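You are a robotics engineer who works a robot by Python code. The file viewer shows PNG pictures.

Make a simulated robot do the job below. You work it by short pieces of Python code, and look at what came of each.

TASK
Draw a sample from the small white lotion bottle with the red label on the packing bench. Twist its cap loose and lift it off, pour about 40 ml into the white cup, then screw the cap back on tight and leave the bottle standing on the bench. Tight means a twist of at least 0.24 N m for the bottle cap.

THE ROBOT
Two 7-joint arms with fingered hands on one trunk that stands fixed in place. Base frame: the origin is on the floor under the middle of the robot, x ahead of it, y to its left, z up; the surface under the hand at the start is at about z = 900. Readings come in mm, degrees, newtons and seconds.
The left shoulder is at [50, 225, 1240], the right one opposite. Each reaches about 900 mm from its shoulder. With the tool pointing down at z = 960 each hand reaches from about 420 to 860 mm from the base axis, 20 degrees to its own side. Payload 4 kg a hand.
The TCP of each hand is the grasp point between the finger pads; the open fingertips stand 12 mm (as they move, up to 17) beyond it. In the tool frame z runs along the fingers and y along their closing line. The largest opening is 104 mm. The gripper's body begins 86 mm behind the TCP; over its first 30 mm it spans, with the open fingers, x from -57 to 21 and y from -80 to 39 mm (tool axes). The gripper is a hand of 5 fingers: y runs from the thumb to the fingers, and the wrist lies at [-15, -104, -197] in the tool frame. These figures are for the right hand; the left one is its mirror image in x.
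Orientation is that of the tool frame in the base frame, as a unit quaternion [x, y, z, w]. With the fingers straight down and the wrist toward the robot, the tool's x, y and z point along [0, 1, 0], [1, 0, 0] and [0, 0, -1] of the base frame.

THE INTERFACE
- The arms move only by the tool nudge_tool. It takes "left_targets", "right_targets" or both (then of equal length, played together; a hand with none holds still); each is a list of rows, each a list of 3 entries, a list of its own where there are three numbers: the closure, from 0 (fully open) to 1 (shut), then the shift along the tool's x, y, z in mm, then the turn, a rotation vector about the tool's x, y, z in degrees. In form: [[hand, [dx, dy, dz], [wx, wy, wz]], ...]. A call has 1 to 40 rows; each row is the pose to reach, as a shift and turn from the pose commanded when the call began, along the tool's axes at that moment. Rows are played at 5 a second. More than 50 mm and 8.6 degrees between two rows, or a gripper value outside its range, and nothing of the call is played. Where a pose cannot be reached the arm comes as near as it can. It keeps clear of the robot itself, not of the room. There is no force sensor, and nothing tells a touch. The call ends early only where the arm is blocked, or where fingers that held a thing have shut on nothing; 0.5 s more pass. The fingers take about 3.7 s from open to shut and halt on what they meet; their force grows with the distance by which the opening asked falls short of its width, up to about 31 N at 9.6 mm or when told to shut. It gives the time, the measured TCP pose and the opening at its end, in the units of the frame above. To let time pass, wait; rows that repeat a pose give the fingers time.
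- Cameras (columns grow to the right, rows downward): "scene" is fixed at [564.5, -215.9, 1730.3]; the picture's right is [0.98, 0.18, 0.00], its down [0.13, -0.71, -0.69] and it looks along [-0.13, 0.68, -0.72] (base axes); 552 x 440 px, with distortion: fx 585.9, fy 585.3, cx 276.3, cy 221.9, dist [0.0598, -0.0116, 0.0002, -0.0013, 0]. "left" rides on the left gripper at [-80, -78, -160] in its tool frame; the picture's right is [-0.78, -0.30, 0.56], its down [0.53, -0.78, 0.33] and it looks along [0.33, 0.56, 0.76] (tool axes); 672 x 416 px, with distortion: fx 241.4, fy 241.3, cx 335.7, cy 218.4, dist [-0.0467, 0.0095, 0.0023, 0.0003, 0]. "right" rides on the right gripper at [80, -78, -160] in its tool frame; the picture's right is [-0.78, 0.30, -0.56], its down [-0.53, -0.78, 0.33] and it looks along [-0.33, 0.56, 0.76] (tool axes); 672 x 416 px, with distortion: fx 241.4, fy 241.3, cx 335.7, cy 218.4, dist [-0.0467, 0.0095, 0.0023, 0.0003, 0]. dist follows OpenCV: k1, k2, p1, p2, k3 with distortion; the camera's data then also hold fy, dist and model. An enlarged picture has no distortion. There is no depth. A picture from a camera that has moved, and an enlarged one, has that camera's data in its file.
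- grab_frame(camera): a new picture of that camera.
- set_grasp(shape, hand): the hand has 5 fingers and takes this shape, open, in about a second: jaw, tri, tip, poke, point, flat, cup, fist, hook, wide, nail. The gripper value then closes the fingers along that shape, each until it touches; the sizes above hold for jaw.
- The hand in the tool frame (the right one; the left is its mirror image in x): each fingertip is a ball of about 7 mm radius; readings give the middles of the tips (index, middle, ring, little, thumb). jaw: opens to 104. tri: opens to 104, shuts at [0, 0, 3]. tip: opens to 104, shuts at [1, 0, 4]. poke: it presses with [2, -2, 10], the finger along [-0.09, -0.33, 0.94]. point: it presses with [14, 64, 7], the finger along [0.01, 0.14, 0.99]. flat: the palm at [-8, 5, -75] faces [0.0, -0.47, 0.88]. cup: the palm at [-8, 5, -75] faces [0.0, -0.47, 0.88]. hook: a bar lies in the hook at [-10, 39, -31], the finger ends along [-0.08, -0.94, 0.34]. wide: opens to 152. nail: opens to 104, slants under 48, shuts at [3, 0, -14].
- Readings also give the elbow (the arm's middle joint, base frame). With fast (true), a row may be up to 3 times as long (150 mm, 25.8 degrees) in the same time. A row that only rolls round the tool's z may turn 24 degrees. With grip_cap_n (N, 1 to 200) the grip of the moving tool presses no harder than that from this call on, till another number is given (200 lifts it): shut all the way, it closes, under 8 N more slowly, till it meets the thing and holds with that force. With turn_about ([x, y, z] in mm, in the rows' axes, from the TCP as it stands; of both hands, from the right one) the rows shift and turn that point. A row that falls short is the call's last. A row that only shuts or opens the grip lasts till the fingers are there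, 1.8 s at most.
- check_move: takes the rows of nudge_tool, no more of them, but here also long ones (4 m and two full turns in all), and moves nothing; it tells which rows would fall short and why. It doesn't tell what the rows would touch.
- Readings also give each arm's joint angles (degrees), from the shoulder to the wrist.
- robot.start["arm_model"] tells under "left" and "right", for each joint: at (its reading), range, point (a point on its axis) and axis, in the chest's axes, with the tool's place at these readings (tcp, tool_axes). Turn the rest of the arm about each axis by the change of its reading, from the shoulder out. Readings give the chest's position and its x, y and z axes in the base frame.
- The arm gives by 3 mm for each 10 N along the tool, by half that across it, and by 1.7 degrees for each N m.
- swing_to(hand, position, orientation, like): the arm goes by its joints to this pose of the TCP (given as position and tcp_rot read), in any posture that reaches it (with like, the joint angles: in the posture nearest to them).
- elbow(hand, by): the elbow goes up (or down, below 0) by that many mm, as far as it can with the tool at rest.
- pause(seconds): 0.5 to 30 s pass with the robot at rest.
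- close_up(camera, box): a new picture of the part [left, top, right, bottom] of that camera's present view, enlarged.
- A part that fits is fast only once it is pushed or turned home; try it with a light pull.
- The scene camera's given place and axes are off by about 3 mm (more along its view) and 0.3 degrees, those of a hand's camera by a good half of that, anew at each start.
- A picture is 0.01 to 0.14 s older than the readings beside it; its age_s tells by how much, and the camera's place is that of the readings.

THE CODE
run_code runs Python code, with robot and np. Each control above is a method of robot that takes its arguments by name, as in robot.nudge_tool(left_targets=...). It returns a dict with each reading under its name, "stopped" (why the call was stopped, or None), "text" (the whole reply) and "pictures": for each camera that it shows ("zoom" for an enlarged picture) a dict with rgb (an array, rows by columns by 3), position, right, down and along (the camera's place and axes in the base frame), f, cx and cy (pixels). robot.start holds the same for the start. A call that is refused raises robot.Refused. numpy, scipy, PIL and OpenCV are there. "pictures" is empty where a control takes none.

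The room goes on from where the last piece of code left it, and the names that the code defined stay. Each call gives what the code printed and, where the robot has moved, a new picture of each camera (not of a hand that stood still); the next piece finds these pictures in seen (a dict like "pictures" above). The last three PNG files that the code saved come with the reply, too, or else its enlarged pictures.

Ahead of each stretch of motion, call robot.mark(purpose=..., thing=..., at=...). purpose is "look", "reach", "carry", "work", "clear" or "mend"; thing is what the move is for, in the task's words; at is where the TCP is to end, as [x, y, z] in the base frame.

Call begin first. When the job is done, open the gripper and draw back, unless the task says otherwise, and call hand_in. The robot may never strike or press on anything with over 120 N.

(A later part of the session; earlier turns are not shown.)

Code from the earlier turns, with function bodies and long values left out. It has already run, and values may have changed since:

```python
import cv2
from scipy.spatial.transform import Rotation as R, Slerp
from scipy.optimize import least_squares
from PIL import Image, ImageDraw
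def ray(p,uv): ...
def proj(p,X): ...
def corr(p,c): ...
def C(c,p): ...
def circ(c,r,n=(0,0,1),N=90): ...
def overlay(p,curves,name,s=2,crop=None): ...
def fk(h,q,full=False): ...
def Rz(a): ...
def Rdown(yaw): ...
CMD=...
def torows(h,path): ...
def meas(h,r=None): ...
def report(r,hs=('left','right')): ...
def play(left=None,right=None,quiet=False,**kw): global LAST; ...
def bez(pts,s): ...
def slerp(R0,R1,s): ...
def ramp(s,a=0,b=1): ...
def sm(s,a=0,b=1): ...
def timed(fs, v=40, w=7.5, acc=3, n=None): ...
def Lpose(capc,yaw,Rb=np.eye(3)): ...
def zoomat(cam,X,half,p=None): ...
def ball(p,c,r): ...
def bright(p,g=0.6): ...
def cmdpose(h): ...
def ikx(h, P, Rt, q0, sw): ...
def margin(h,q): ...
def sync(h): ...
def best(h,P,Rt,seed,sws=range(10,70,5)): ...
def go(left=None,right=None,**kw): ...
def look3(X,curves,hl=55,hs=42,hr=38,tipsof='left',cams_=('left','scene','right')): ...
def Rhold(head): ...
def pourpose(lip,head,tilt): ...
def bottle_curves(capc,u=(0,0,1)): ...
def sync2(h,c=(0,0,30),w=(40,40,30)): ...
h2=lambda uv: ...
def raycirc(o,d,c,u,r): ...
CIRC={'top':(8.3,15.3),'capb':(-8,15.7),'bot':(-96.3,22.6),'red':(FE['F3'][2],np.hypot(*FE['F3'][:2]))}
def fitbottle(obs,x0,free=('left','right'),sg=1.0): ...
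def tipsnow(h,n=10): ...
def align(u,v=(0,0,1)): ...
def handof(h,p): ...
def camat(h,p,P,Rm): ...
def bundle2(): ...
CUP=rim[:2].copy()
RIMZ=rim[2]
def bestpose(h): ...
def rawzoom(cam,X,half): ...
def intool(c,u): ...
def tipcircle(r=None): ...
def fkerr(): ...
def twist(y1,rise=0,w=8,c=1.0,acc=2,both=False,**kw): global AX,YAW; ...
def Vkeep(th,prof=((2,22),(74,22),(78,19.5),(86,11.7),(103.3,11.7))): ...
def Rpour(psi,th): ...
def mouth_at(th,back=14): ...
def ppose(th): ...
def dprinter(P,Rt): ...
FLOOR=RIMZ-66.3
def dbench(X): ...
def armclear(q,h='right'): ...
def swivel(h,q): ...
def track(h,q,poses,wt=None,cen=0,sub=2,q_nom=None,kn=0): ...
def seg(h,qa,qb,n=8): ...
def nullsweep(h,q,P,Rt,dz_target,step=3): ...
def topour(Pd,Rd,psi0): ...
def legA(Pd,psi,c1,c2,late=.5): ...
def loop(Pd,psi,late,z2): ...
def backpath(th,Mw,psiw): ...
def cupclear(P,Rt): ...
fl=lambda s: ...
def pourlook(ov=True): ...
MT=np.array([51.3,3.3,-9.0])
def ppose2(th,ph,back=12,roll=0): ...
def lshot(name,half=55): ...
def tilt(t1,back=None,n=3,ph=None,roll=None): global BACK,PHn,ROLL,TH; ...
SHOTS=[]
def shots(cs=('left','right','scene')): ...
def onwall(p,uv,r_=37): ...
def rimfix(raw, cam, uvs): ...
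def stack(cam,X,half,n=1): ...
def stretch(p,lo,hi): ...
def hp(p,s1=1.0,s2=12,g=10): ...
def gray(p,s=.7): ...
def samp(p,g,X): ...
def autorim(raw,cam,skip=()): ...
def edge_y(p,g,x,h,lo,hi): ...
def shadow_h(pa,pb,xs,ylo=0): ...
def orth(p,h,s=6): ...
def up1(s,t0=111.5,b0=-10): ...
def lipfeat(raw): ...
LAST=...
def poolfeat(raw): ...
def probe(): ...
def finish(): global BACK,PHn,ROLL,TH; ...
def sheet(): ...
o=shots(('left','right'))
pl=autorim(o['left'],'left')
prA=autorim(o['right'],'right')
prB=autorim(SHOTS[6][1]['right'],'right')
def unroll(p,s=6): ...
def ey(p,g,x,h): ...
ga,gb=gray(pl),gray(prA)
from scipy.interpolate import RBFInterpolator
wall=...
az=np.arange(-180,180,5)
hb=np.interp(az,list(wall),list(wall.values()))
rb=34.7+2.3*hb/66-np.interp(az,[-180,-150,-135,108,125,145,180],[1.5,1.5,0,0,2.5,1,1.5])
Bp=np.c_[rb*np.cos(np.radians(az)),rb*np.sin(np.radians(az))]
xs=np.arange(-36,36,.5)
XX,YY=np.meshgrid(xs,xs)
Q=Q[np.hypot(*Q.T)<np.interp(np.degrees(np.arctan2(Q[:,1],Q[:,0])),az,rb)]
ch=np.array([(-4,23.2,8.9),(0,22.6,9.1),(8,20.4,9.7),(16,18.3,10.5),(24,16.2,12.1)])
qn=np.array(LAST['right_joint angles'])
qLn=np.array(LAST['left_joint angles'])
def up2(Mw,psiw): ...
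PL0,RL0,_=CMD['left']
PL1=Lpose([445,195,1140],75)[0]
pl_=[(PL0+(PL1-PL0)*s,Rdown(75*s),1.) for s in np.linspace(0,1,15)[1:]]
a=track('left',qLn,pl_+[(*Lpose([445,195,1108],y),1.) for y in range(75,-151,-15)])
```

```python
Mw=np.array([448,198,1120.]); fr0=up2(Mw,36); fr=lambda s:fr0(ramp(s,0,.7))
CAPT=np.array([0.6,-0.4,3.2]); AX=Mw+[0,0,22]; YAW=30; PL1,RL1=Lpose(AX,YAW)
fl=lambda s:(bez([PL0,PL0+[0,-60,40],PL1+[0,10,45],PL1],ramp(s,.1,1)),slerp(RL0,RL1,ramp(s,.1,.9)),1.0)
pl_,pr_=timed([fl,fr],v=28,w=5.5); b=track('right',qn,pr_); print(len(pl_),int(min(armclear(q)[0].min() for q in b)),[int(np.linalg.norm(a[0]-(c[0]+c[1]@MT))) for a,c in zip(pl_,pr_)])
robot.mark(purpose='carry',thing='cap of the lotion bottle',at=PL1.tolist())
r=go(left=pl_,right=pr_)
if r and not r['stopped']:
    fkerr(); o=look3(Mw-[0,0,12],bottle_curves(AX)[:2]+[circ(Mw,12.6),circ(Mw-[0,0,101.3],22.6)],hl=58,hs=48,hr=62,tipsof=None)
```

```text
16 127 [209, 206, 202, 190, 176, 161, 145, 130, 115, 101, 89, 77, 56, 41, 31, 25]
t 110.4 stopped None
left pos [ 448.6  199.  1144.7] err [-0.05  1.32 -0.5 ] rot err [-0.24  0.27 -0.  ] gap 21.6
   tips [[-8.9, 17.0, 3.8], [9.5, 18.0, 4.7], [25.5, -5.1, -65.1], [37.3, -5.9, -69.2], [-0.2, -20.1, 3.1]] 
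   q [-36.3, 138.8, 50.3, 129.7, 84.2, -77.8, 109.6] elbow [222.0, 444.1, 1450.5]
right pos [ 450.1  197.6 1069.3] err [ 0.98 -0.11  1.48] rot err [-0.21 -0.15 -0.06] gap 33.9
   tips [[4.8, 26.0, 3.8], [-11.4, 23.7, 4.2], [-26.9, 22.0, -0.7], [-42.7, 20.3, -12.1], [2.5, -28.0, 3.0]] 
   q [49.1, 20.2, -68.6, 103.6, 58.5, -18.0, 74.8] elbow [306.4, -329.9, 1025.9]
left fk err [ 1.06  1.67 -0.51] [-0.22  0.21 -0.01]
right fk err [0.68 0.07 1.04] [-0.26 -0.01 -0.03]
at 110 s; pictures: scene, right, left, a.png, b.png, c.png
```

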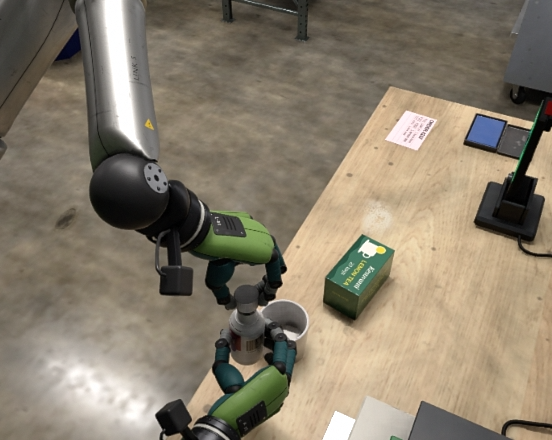

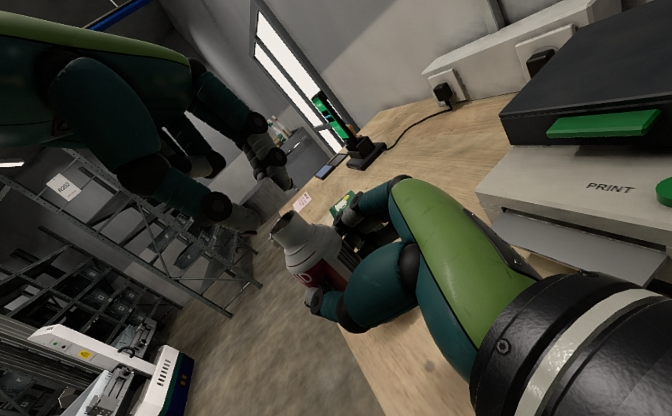

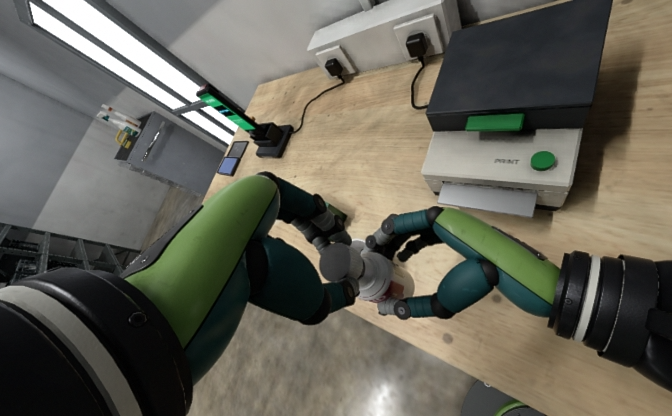

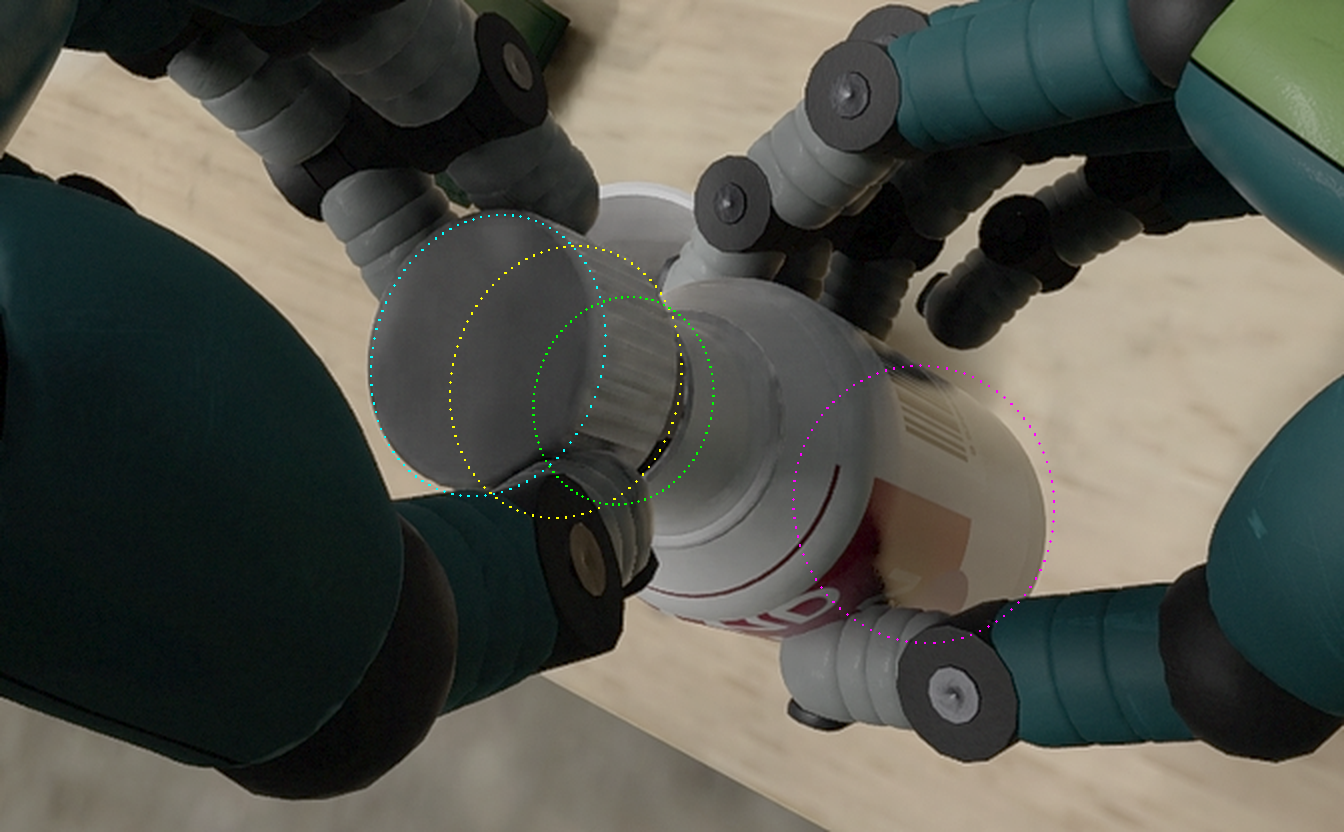

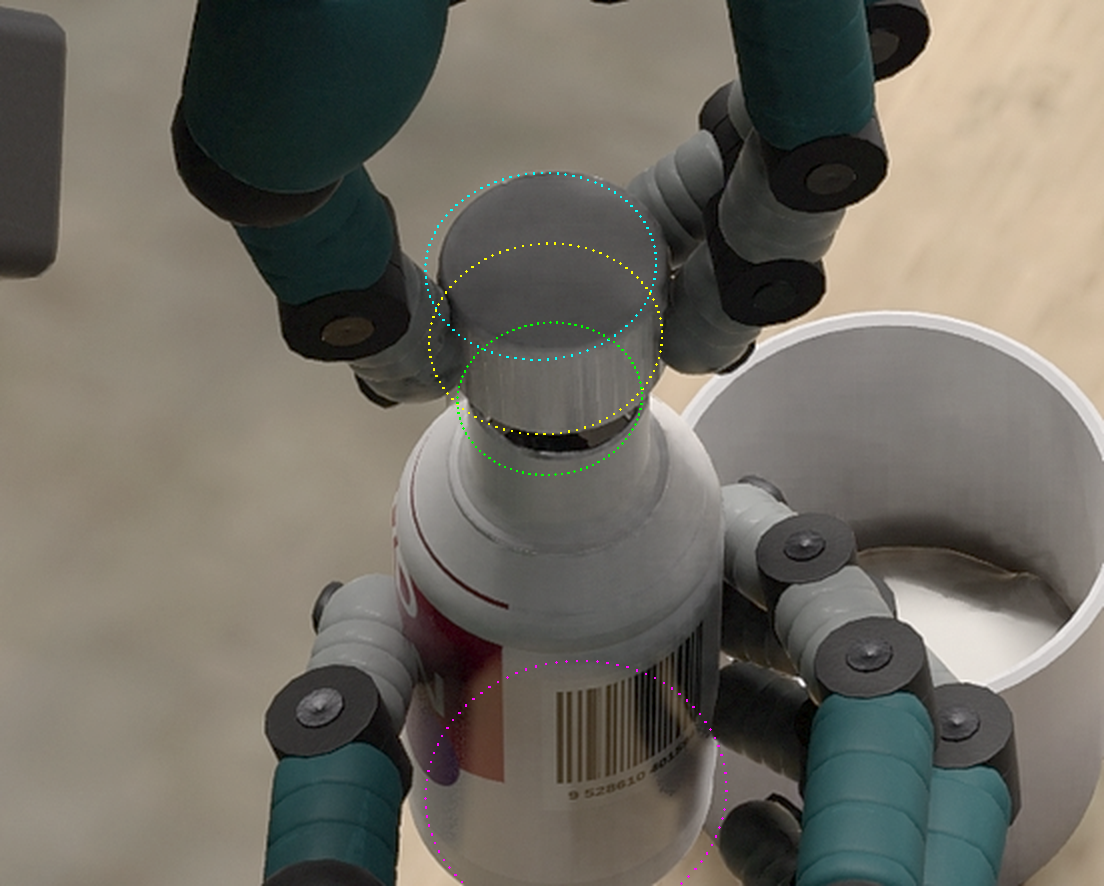

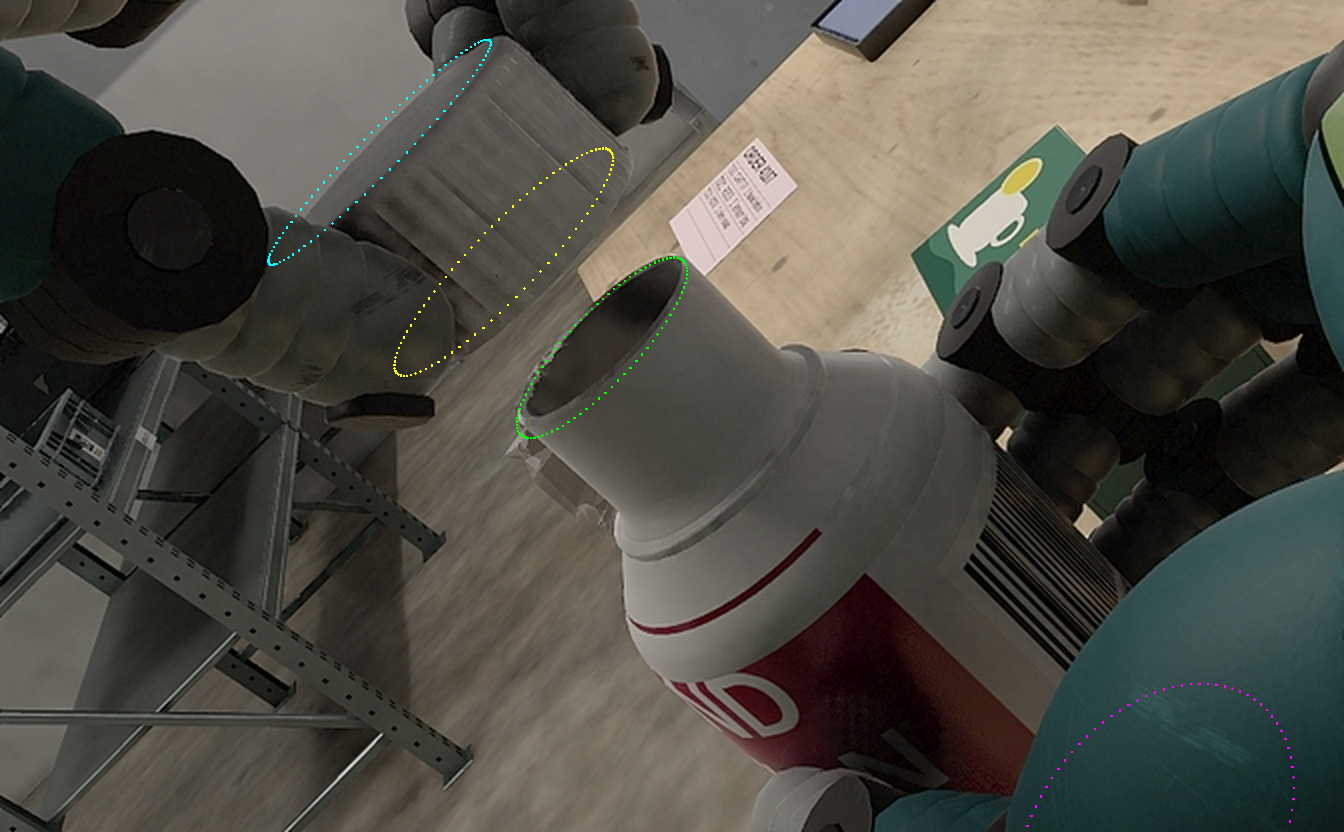

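```python
def fit2(o,obsB,obsC,xB,xC,sg=.8):
    cs=list(o)
    def res(x):
        r=[]
        for j,cam in enumerate(cs):
            sh=x[10+2*j:12+2*j]; p=corr(C(cam,o[cam]),np.r_[sh,0,0,0,0]); r+=list(sh*.2/sg)
            for obs,y in ((obsB,x[:5]),(obsC,x[5:10])):
                c=y[:3]; u=R.from_rotvec(np.radians([y[3],y[4],0])).as_matrix()[:,2]
                for k_,uvs in obs.get(cam,{}).items():
                    for uv in uvs:
                        o_,d=ray(p,h2(uv))
                        if k_ in CIRC: r.append(raycirc(o_,d,c+u*CIRC[k_][0],u,CIRC[k_][1]))
                        else: n=np.cross(u,d); r.append(abs((c-o_)@n)/np.linalg.norm(n)-{'sil':22.9,'csil':15.6,'nsil':12.5}[k_])
        return r
    s=least_squares(res,np.r_[xB,0,0,xC,0,0,np.zeros(2*len(cs))]); x=s.x
    print('bottle',x[:5],'\ncap',x[5:10],'\nshifts',x[10:],'\n',s.fun.round(1))
    U=lambda y:R.from_rotvec(np.radians([y[3],y[4],0])).as_matrix()[:,2]
    return x[:3],U(x[:5]),x[5:8],U(x[5:10])
obsB={'left':{'mouth':[(694,385),(660,471)],'sil':[(890,346),(980,403)],'bot':[(1047,520),(1025,588),(1025,445)],'red':[(838,466),(790,555),(700,596)]},
'scene':{'mouth':[(555,459),(630,424)],'sil':[(393,540),(406,790),(722,520),(717,740)],'bot':[(445,872),(690,858)],'red':[(507,607),(450,577),(414,510)]},
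'right':{'mouth':[(519,412),(672,256),(620,372),(590,304)],'nsil':[(740,313)],'sil':[(1010,463),(1110,571),(695,705),(755,757)],'red':[(820,532),(650,631),(740,604)]}}
obsC={'left':{'top':[(368,362),(500,209),(455,488),(598,335)],'capb':[(679,365),(655,452)],'csil':[(625,254)]},
'scene':{'top':[(560,171),(438,272),(668,255),(560,348)],'capb':[(555,435),(630,403),(490,418)]},
'right':{'top':[(492,37),(390,119),(430,140)],'csil':[(560,80),(600,120)],'capb':[(633,165),(570,258),(490,337)]}}
cB,uB,cC,uC=fit2(o,obsB,obsC,Mw-[0,0,5],AX); intool(cB,uB); intool(cC,uC)
```

```text
bottle [ 448.27  198.84 1116.05   -0.51    1.47] 
cap [ 449.51  197.79 1142.06   -0.43   -0.95] 
shifts [ 0.86 -0.73 -0.03  0.63 -0.82 -0.64] 
 [ 0.2 -0.2 -0.1 -0.6  0.2 -0.5  0.1 -0.9  0.2  0.2  0.2  0.3 -0.1 -0.
 -0.1 -0.1  0.3  0.5 -0.1 -0.   0.2 -0.2 -0.2  0.2  0.4  0.4  0.3  0.4
  0.8  0.4  0.4 -0.1  0.  -0.3  0.2 -1.   0.4 -0.6  0.1 -0.2 -0.2 -0.3
  0.1 -0.   0.5  0.1 -0.2 -0.6 -0.2  0.   0.1 -0.1  0.2  0.1  0.6 -0.1
  0.1 -0.1  0.5  0.3  0.2]
in right tool [46.82  2.98 -7.42] [ 0.98  0.11 -0.19]
in left tool [ 0.57 -0.56 28.82] [-0.01  0.02 -1.  ]
in right tool [ 71.94   5.85 -13.69] [ 0.98  0.07 -0.17]
in left tool [-0.98 -0.1   2.81] [ 0.01 -0.01 -1.  ]
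at 110 s; pictures: none, as the robot has not moved
```

```python
Pr,Rr,_=CMD['right']; dR=slerp(np.eye(3),align(uB),.9); Rh=(cB+dR@(Pr-cB),dR@Rr,1.0)
P0,R0,_=CMD['left']; CAPT=np.array([0.1,-0.2,3.0]); A0=P0+R0@CAPT
d=cB+[0,0,2.2]-cC; print(d)
AXtight=A0+(cB-cC)
path=[(*Lpose(A0+d*[a,a,b],YAW),1.0) for a,b in ((.6,.1),(1,.28),(1,.48),(1,.66),(1,.8),(1,.91),(1,1))]
robot.mark(purpose='carry',thing='cap of the lotion bottle',at=path[-1][0].tolist())
r=go(left=path,right=[Rh]*len(path)); AX=A0+d; fkerr(); print(tipcircle())
o=look3(cB-[0,0,25],bottle_curves(cB),hl=58,hs=48,hr=62,tipsof=None)
```

```text
[ -1.24   1.05 -23.81]
t 112.1 stopped None
left pos [ 448.7  198.5 1125.4] err [ 1.29 -0.23  4.01] rot err [-0.21 -0.14 -0.  ] gap 22.4
   tips [[-8.4, 15.7, 3.6], [8.8, 17.0, 2.3], [25.5, -5.1, -65.1], [37.3, -5.9, -69.2], [-0.6, -21.0, 3.4]] 
   q [-41.0, 137.4, 52.4, 131.3, 79.9, -79.6, 112.4] elbow [235.7, 449.6, 1435.3]
right pos [ 450.8  198.  1065.1] err [ 0.57 -0.1  -2.75] rot err [-0.22  0.28  0.1 ] gap 33.6
   tips [[4.8, 26.0, 3.8], [-11.0, 24.9, 3.7], [-27.4, 21.6, 0.6], [-42.7, 20.3, -12.1], [-0.1, -28.4, 2.6]] 
   q [49.2, 20.3, -69.5, 103.0, 58.9, -16.2, 73.4] elbow [308.7, -329.3, 1026.8]
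left fk err [0.79 0.11 4.58] [-0.34 -0.23  0.03]
right fk err [ 0.03  0.3  -2.75] [-0.3   0.24  0.03]
(array([ 1.54, -1.37, 19.75]), array([120.22,  68.43, -96.22]))
at 112 s; pictures: scene, right, left, a.png, b.png, c.png
```

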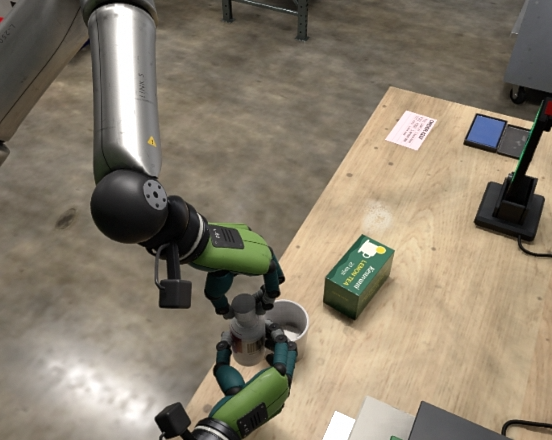

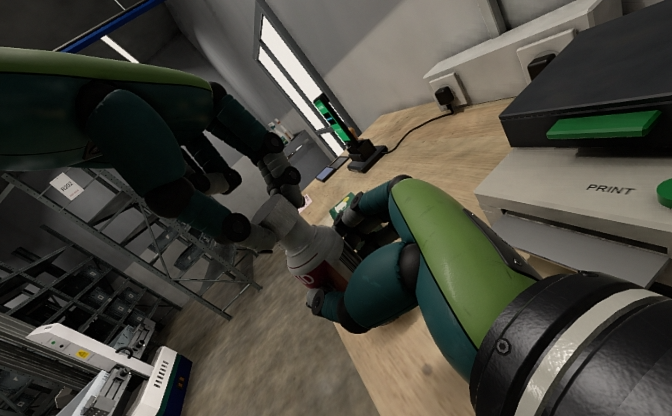

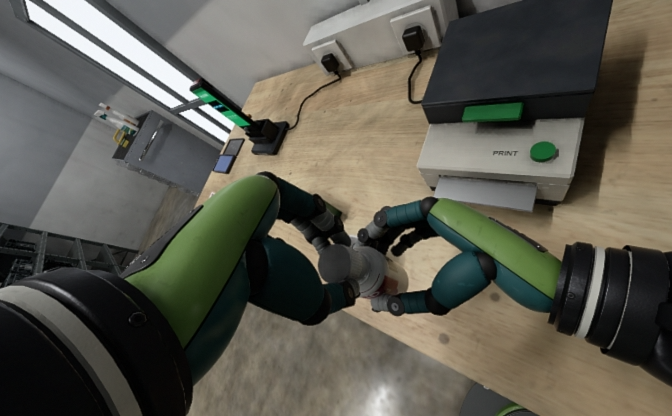

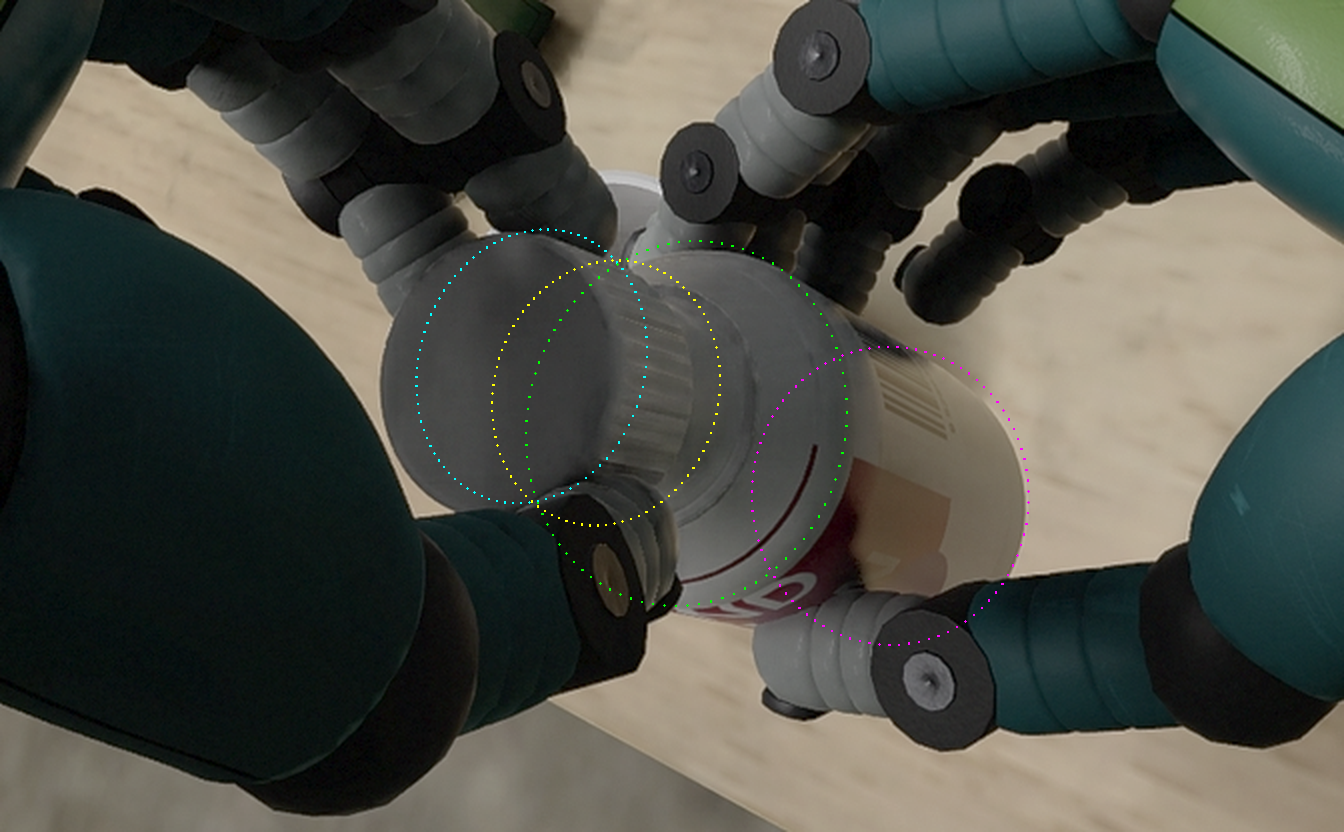

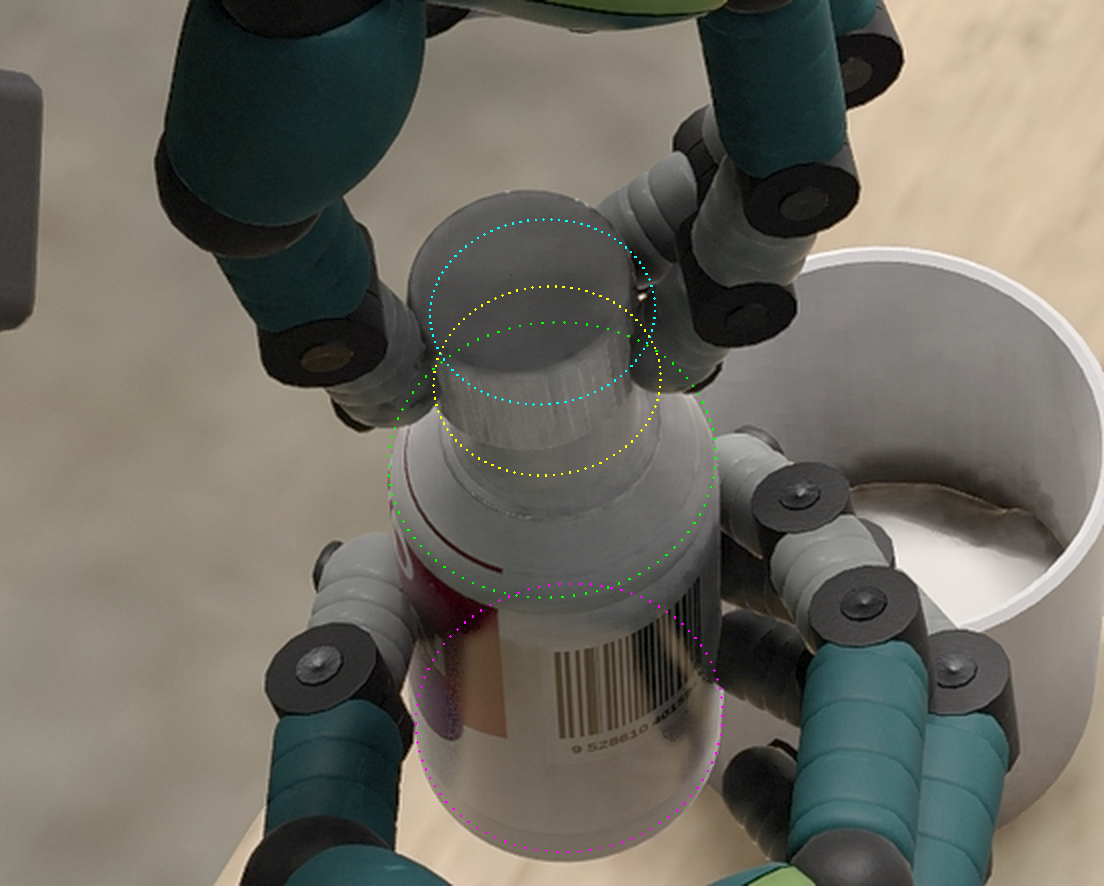

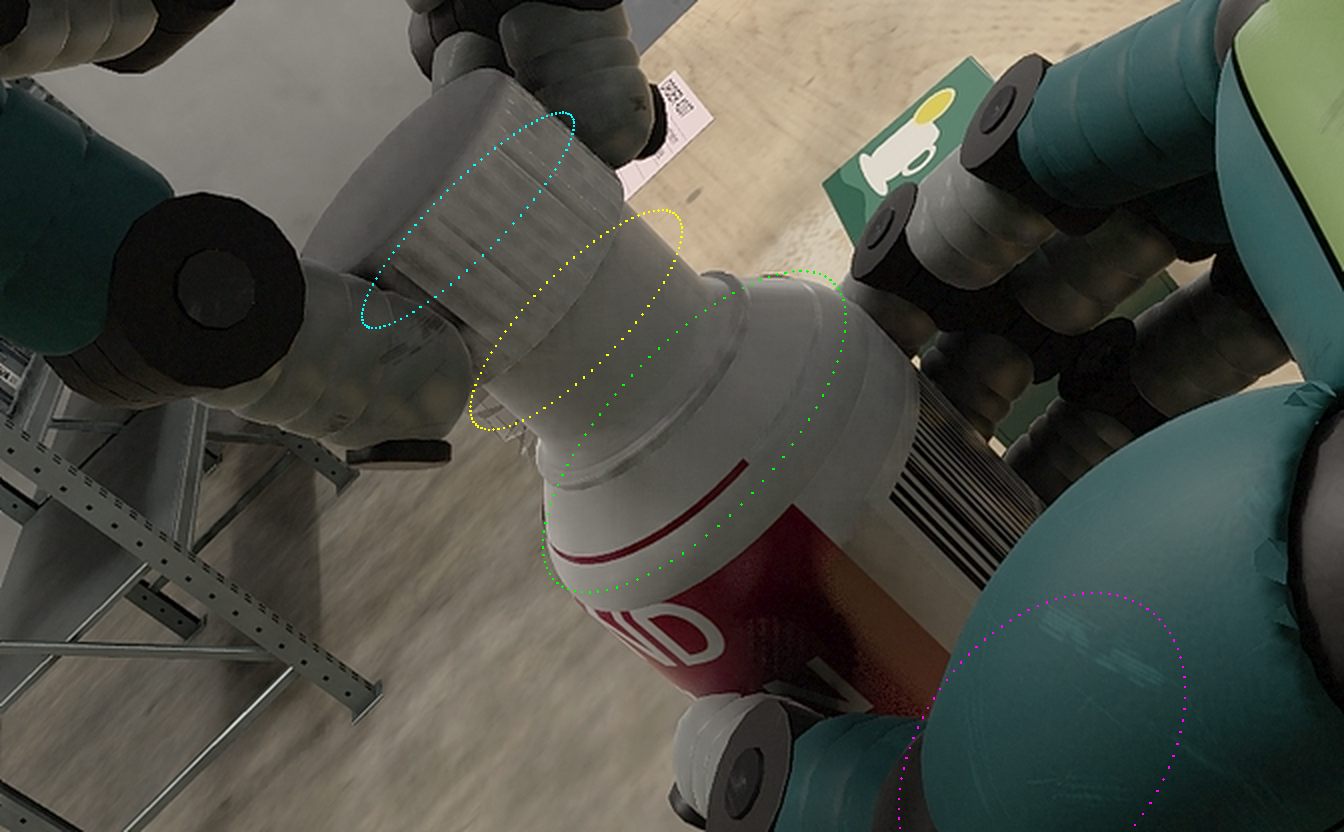

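```python
A0=AX.copy(); AX=A0+[1.0,0,13.5]
robot.mark(purpose='mend',thing='cap of the lotion bottle',at=Lpose(AX,YAW)[0].tolist())
r=go(left=[(*Lpose(A0+d_,YAW),1.0) for d_ in ([0,0,4],[0,0,10],[1.0,0,13.5])]); fkerr(); print(tipcircle())
o=look3(cB+[0,0,0],[],hl=42,hs=37,hr=46,tipsof=None)
```

```text
t 113.2 stopped None
left pos [ 449.3  198.1 1134.3] err [ 0.89 -0.63 -0.59] rot err [-0.3   0.17 -0.  ] gap 22.2
   tips [[-8.0, 16.4, 4.1], [8.9, 18.0, 3.1], [25.5, -5.1, -65.1], [37.3, -5.9, -69.2], [-0.6, -21.0, 3.4]] 
   q [-39.9, 137.3, 52.8, 130.4, 81.7, -79.8, 110.6] elbow [231.5, 450.0, 1437.7]
left fk err [0.85 0.43 0.3 ] [-0.35  0.13 -0.08]
right fk err [-0.04  0.7   1.92] [0.11 0.07 0.07]
(array([ 2.17, -1.02, 20.17]), array([120.29,  70.53, -97.91]))
at 113 s; pictures: scene, right, left, a.png, b.png, c.png
```

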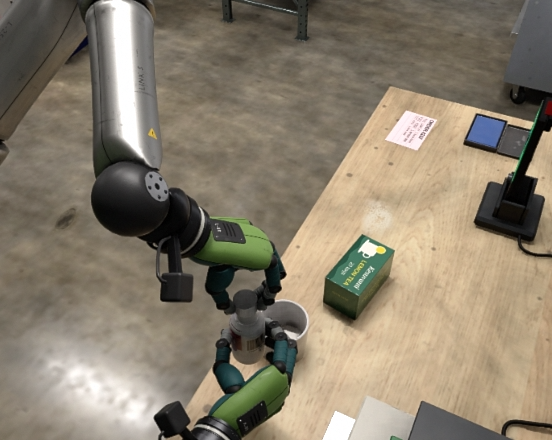

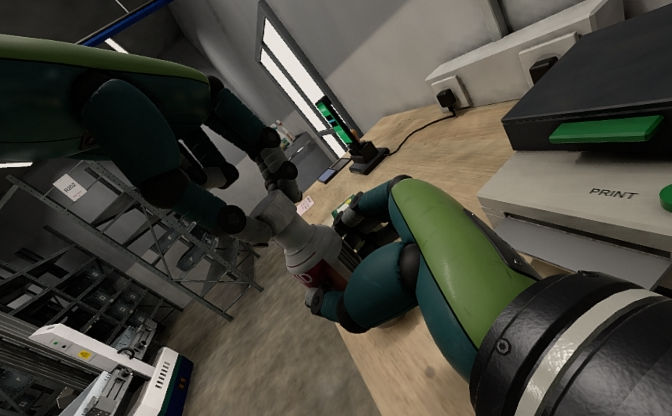

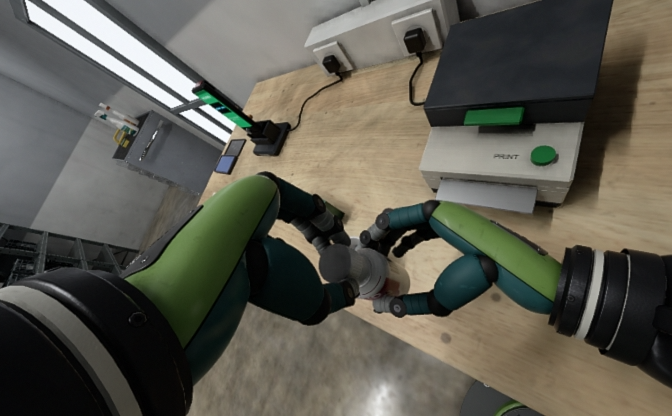

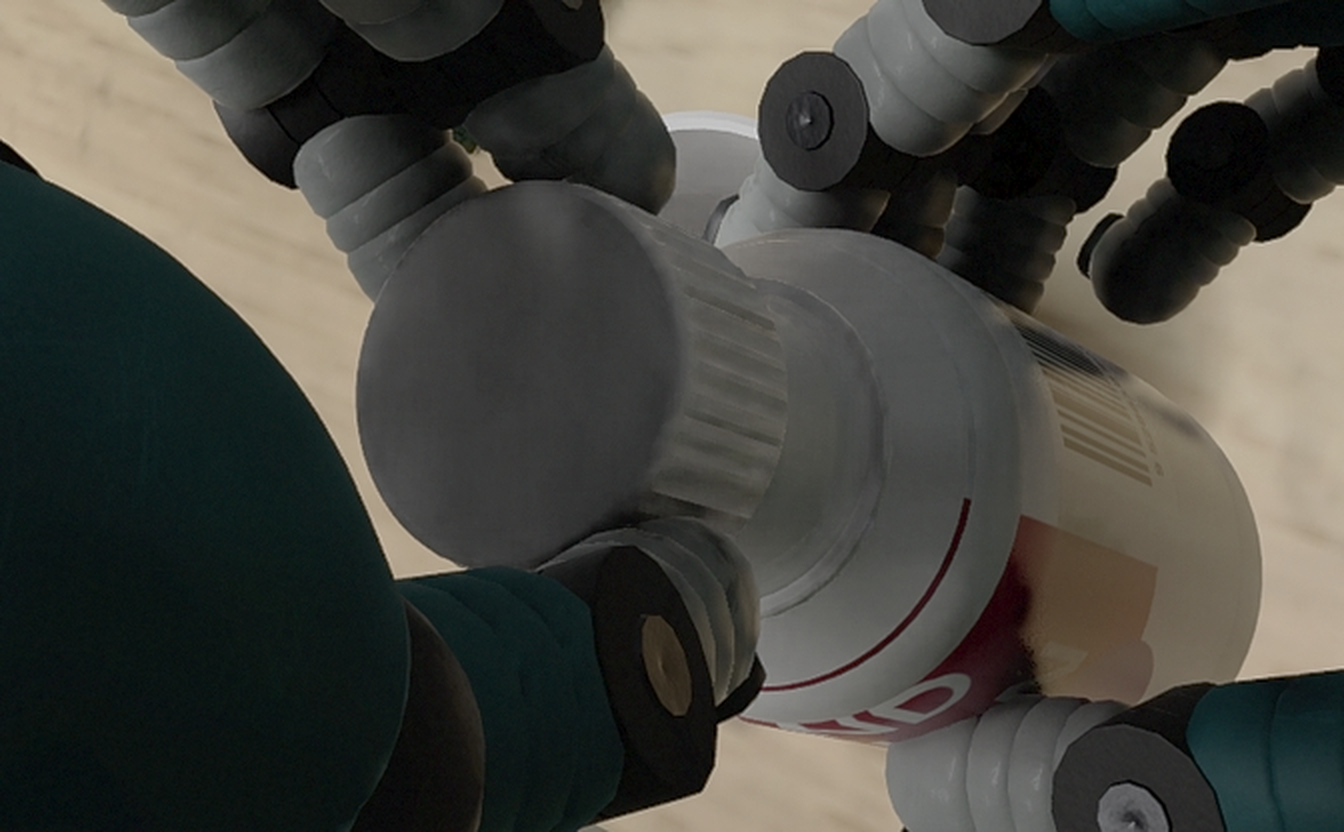

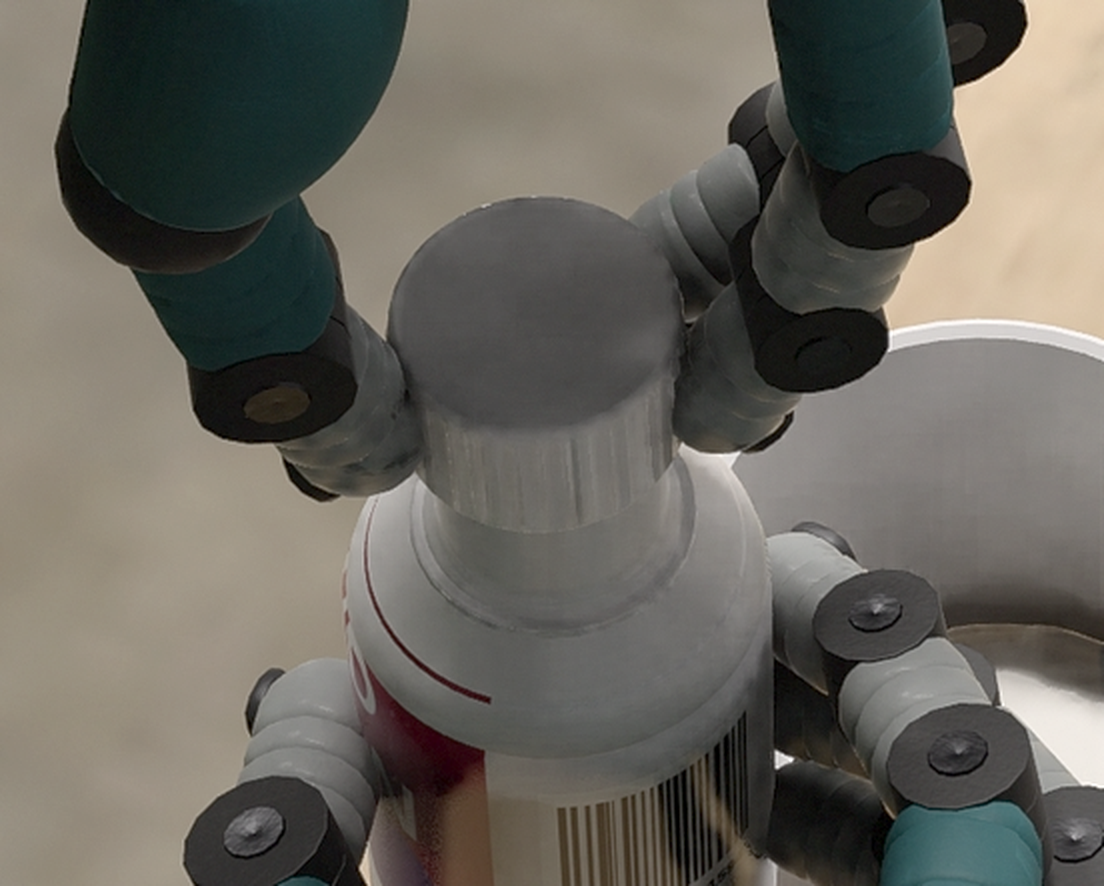

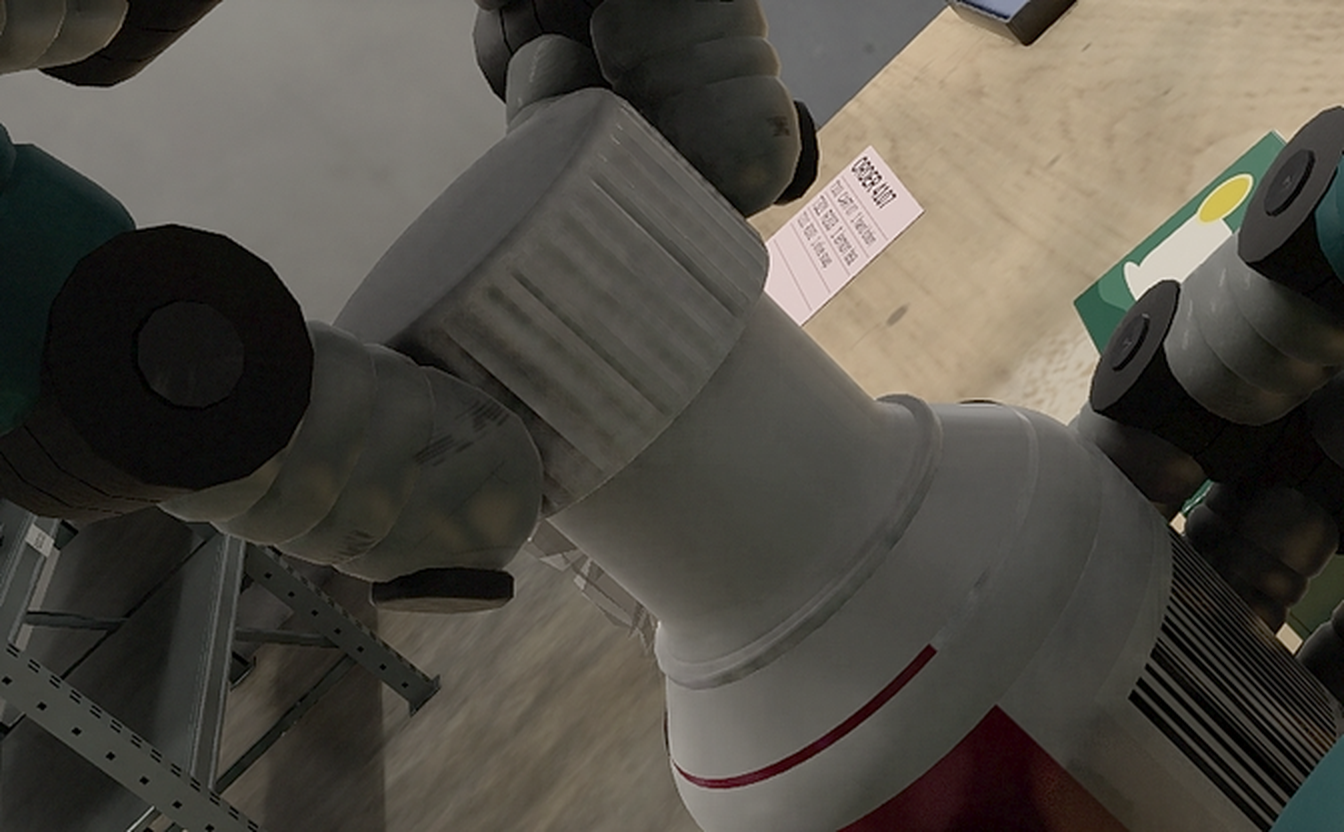

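```python
import inspect
obsB={'left':{'sil':[(1010,306),(1150,388)],'bot':[(1262,565),(1238,672),(1228,460)],'red':[(968,499),(915,615),(790,686)]},'scene':{'sil':[(773,580),(774,740)],'red':[(490,700),(415,660),(367,570)]},'right':{'nsil':[(810,334),(860,384),(600,567)],'sil':[(1190,541),(1320,675),(735,810)],'red':[(934,649),(705,781),(820,748)]}}
obsC={'left':{'top':[(357,395),(545,181),(475,567),(684,345)],'capb':[(788,400),(755,512)],'csil':[(700,238)]},'scene':{'top':[(540,197),(388,325),(681,300),(540,428)],'capb':[(550,532),(650,487),(460,511)]},'right':{'top':[(598,89),(450,187),(520,228)],'csil':[(690,165),(735,208)],'capb':[(768,265),(690,400),(580,500)]}}
print(CIRC)
cB2,uB2,cC2,uC2=fit2(o,obsB,obsC,cB,AX)
print(cB2,uB2,cC2,uC2)
intool(cC2,uC2); print(tipcircle()); fkerr()
o2=look3(AX-[0,0,12],bottle_curves(cB2,uB2)[2:]+[circ(cC2+uC2*8.3,15.3,uC2),circ(cC2-uC2*8,15.7,uC2)])
```

```text
{'top': (8.3, 15.3), 'capb': (-8, 15.7), 'bot': (-96.3, 22.6), 'red': (np.float64(-19.769656684342635), np.float64(20.145658639174734)), 'mouth': (5.0, 12.6)}
bottle [ 448.29  200.27 1114.71    0.69   -0.09] 
cap [ 448.03  200.2  1130.31    1.03   -1.9 ] 
shifts [-0.11 -0.17  0.47 -0.24 -0.67 -0.15] 
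 [-0.  -0.   0.2 -0.4  0.   0.3 -0.3 -0.1  0.1  0.3  0.2  0.5 -0.3  0.
  0.1  0.   0.   0.1 -0.1  0.5  0.  -0.   0.2  0.5 -0.2 -0.   0.  -0.8
  0.4 -0.   0.1 -0.2 -0.  -0.3 -0.3  0.5  0.   0.1 -2.2 -0.2  0.5 -0.
 -0.2  0.6 -0.6 -0.3 -0.3  0.2  0.6  0.5]
[ 448.29  200.27 1114.71] [-0.   -0.01  1.  ] [ 448.03  200.2  1130.31] [-0.03 -0.02  1.  ]
in right tool [60.53  5.1  -9.11] [ 0.98  0.07 -0.19]
in left tool [ 1.7  -0.09  4.59] [-0.   -0.04 -1.  ]
(array([ 2.17, -1.02, 20.17]), array([120.29,  70.53, -97.91]))
left fk err [0.85 0.43 0.3 ] [-0.35  0.13 -0.08]
right fk err [-0.04  0.7   1.92] [0.11 0.07 0.07]
at 113 s; pictures: a.png, b.png, c.png
```

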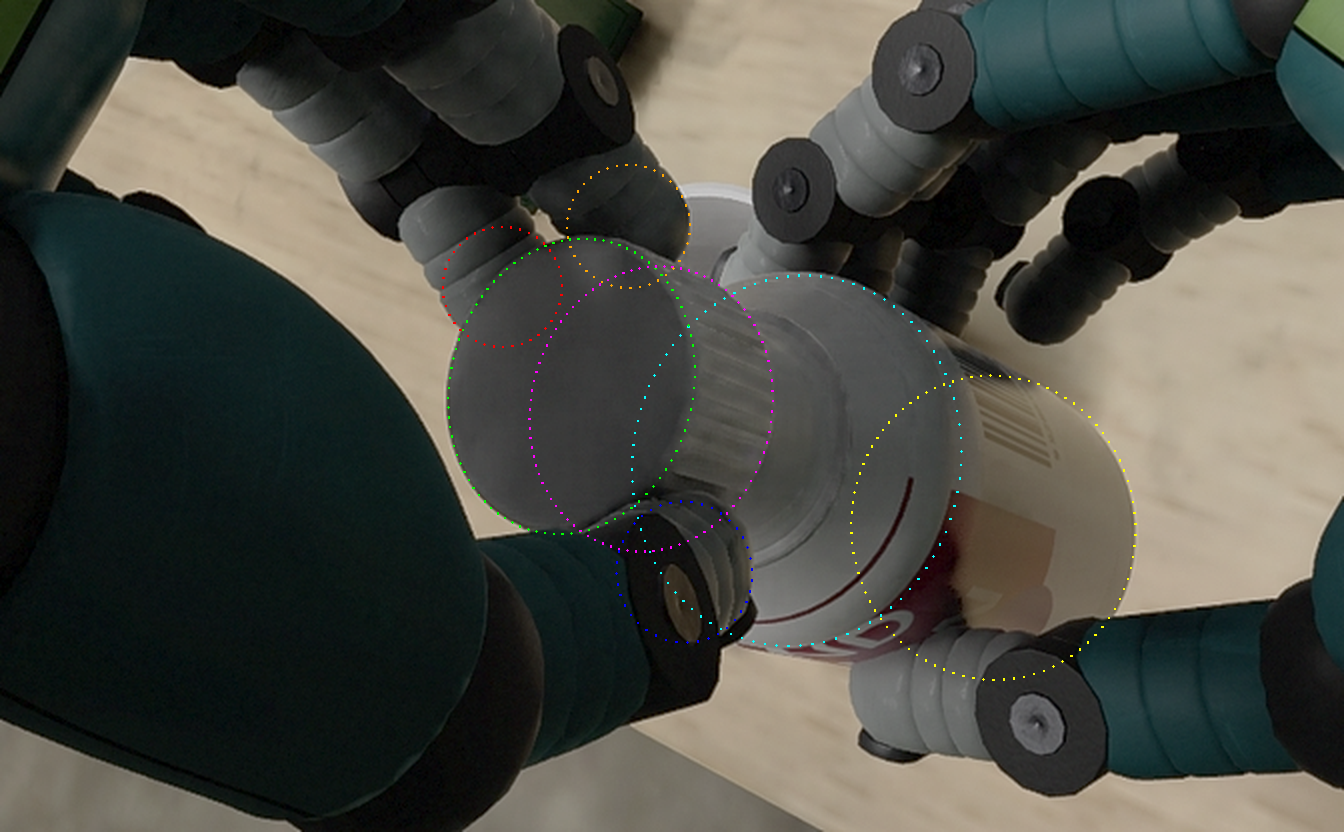

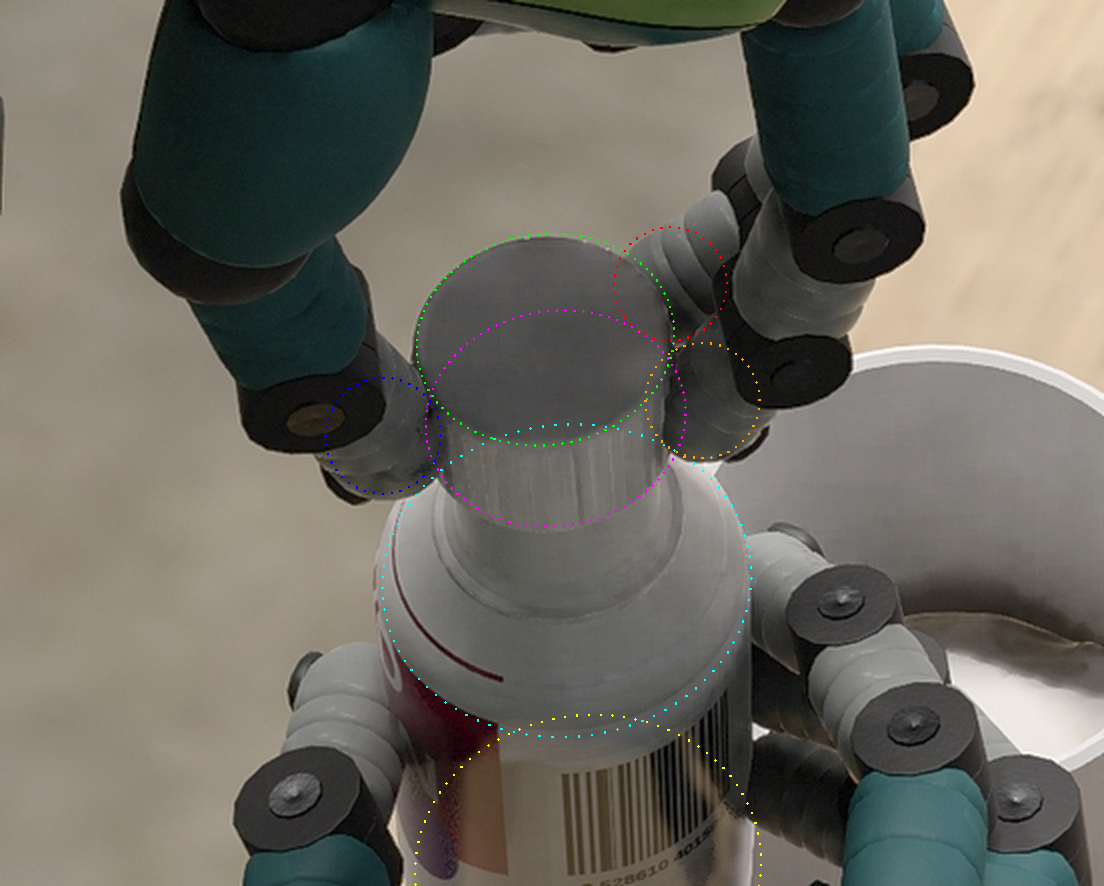

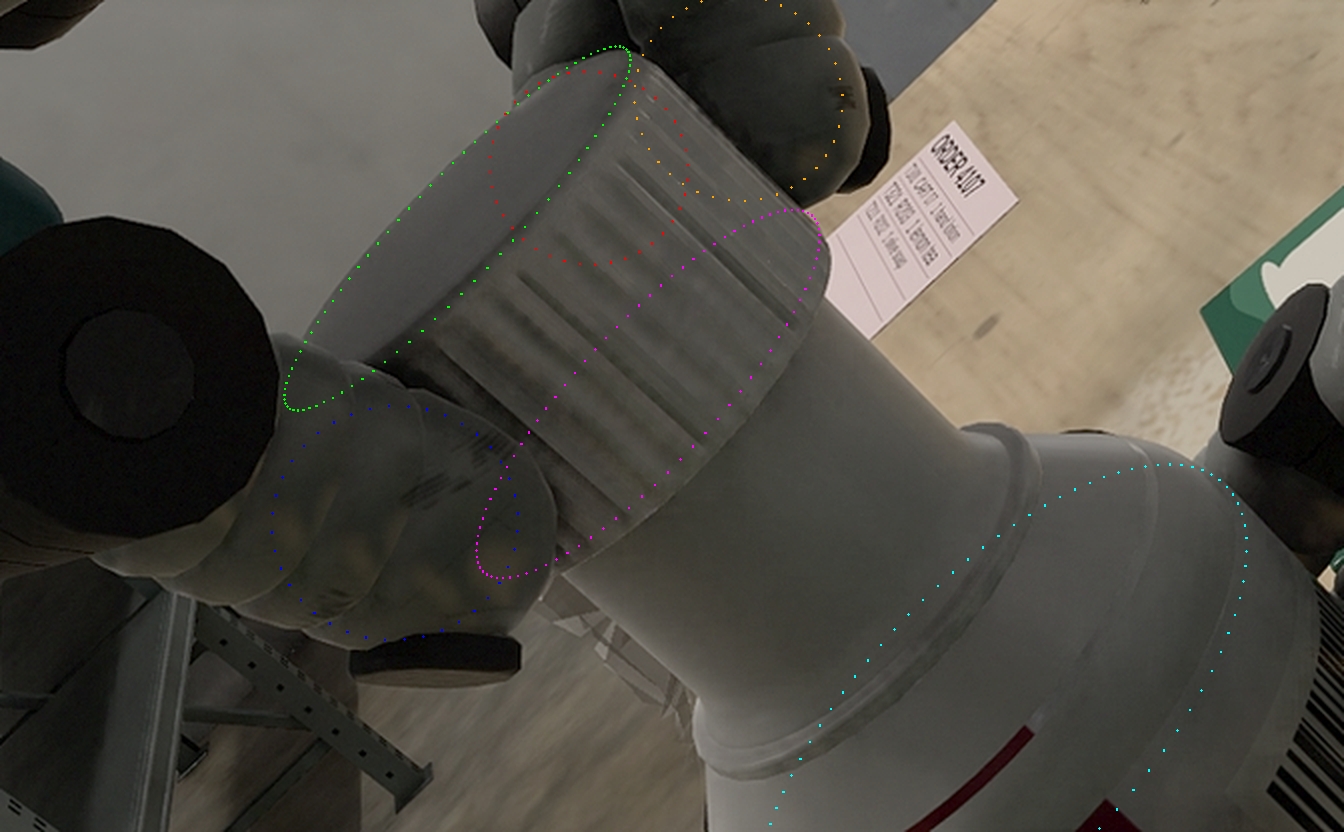

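```python
CAPT=np.array([1.9,-0.5,4.5])
P0,R0,_=CMD['left']
capc=P0+R0@CAPT
# rotation (base frame) that takes the cap's axis onto the bottle's
rv=np.cross(uC2,uB2); Rfix=R.from_rotvec(rv).as_matrix(); print(np.degrees(rv))
RC=R0.T@Rfix@R0     # constant in tool frame
def Lpose(capc,yaw,Rb=np.eye(3)):
    Rt=Rb@Rdown(yaw)@RC; return np.array(capc,float)-Rt@CAPT,Rt
bot=capc-uC2*8.5
AXnew=bot+uB2*8.5
AXtight=AXnew-uB2*15.6
print(capc,AXnew,AXtight)
def f(s):
    a=min(1,s*2.5)
    Rt=R.from_rotvec(rv*a).as_matrix()@R0
    c=capc+(AXnew-capc)*a-uB2*6*s
    return c-Rt@CAPT,Rt,1.0
robot.mark(purpose='carry',thing='bottle cap',at=list(map(float,f(1)[0])))
r=go(left=[f(s) for s in (.15,.35,.6,.82,1)])
AX=AXnew-uB2*6
print(tipcircle()); fkerr()
o=look3(AX-[0,0,10],[],cams_=('scene','right'))
```

```text
[-0.35  1.81  0.02]
[ 447.02  200.12 1130.39] [ 447.29  200.17 1130.4 ] [ 447.32  200.36 1114.8 ]
t 114.3 stopped None
left pos [ 448.5  198.6 1131. ] err [-0.32 -0.28  2.14] rot err [-0.32  0.03 -0.17] gap 22.2
   tips [[-8.0, 16.4, 4.1], [8.9, 18.0, 3.1], [25.5, -5.1, -65.1], [37.3, -5.9, -69.2], [-0.6, -21.0, 3.4]] 
   q [-40.5, 137.4, 52.6, 129.5, 82.8, -79.4, 109.5] elbow [233.6, 447.9, 1434.3]
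(array([ 2.17, -1.02, 20.17]), array([120.29,  70.53, -97.91]))
left fk err [0.56 0.48 1.83] [-0.26 -0.08 -0.03]
right fk err [-0.82  0.39 -0.93] [-0.15  0.05  0.1 ]
at 114 s; pictures: scene, left, b.png, c.png
```

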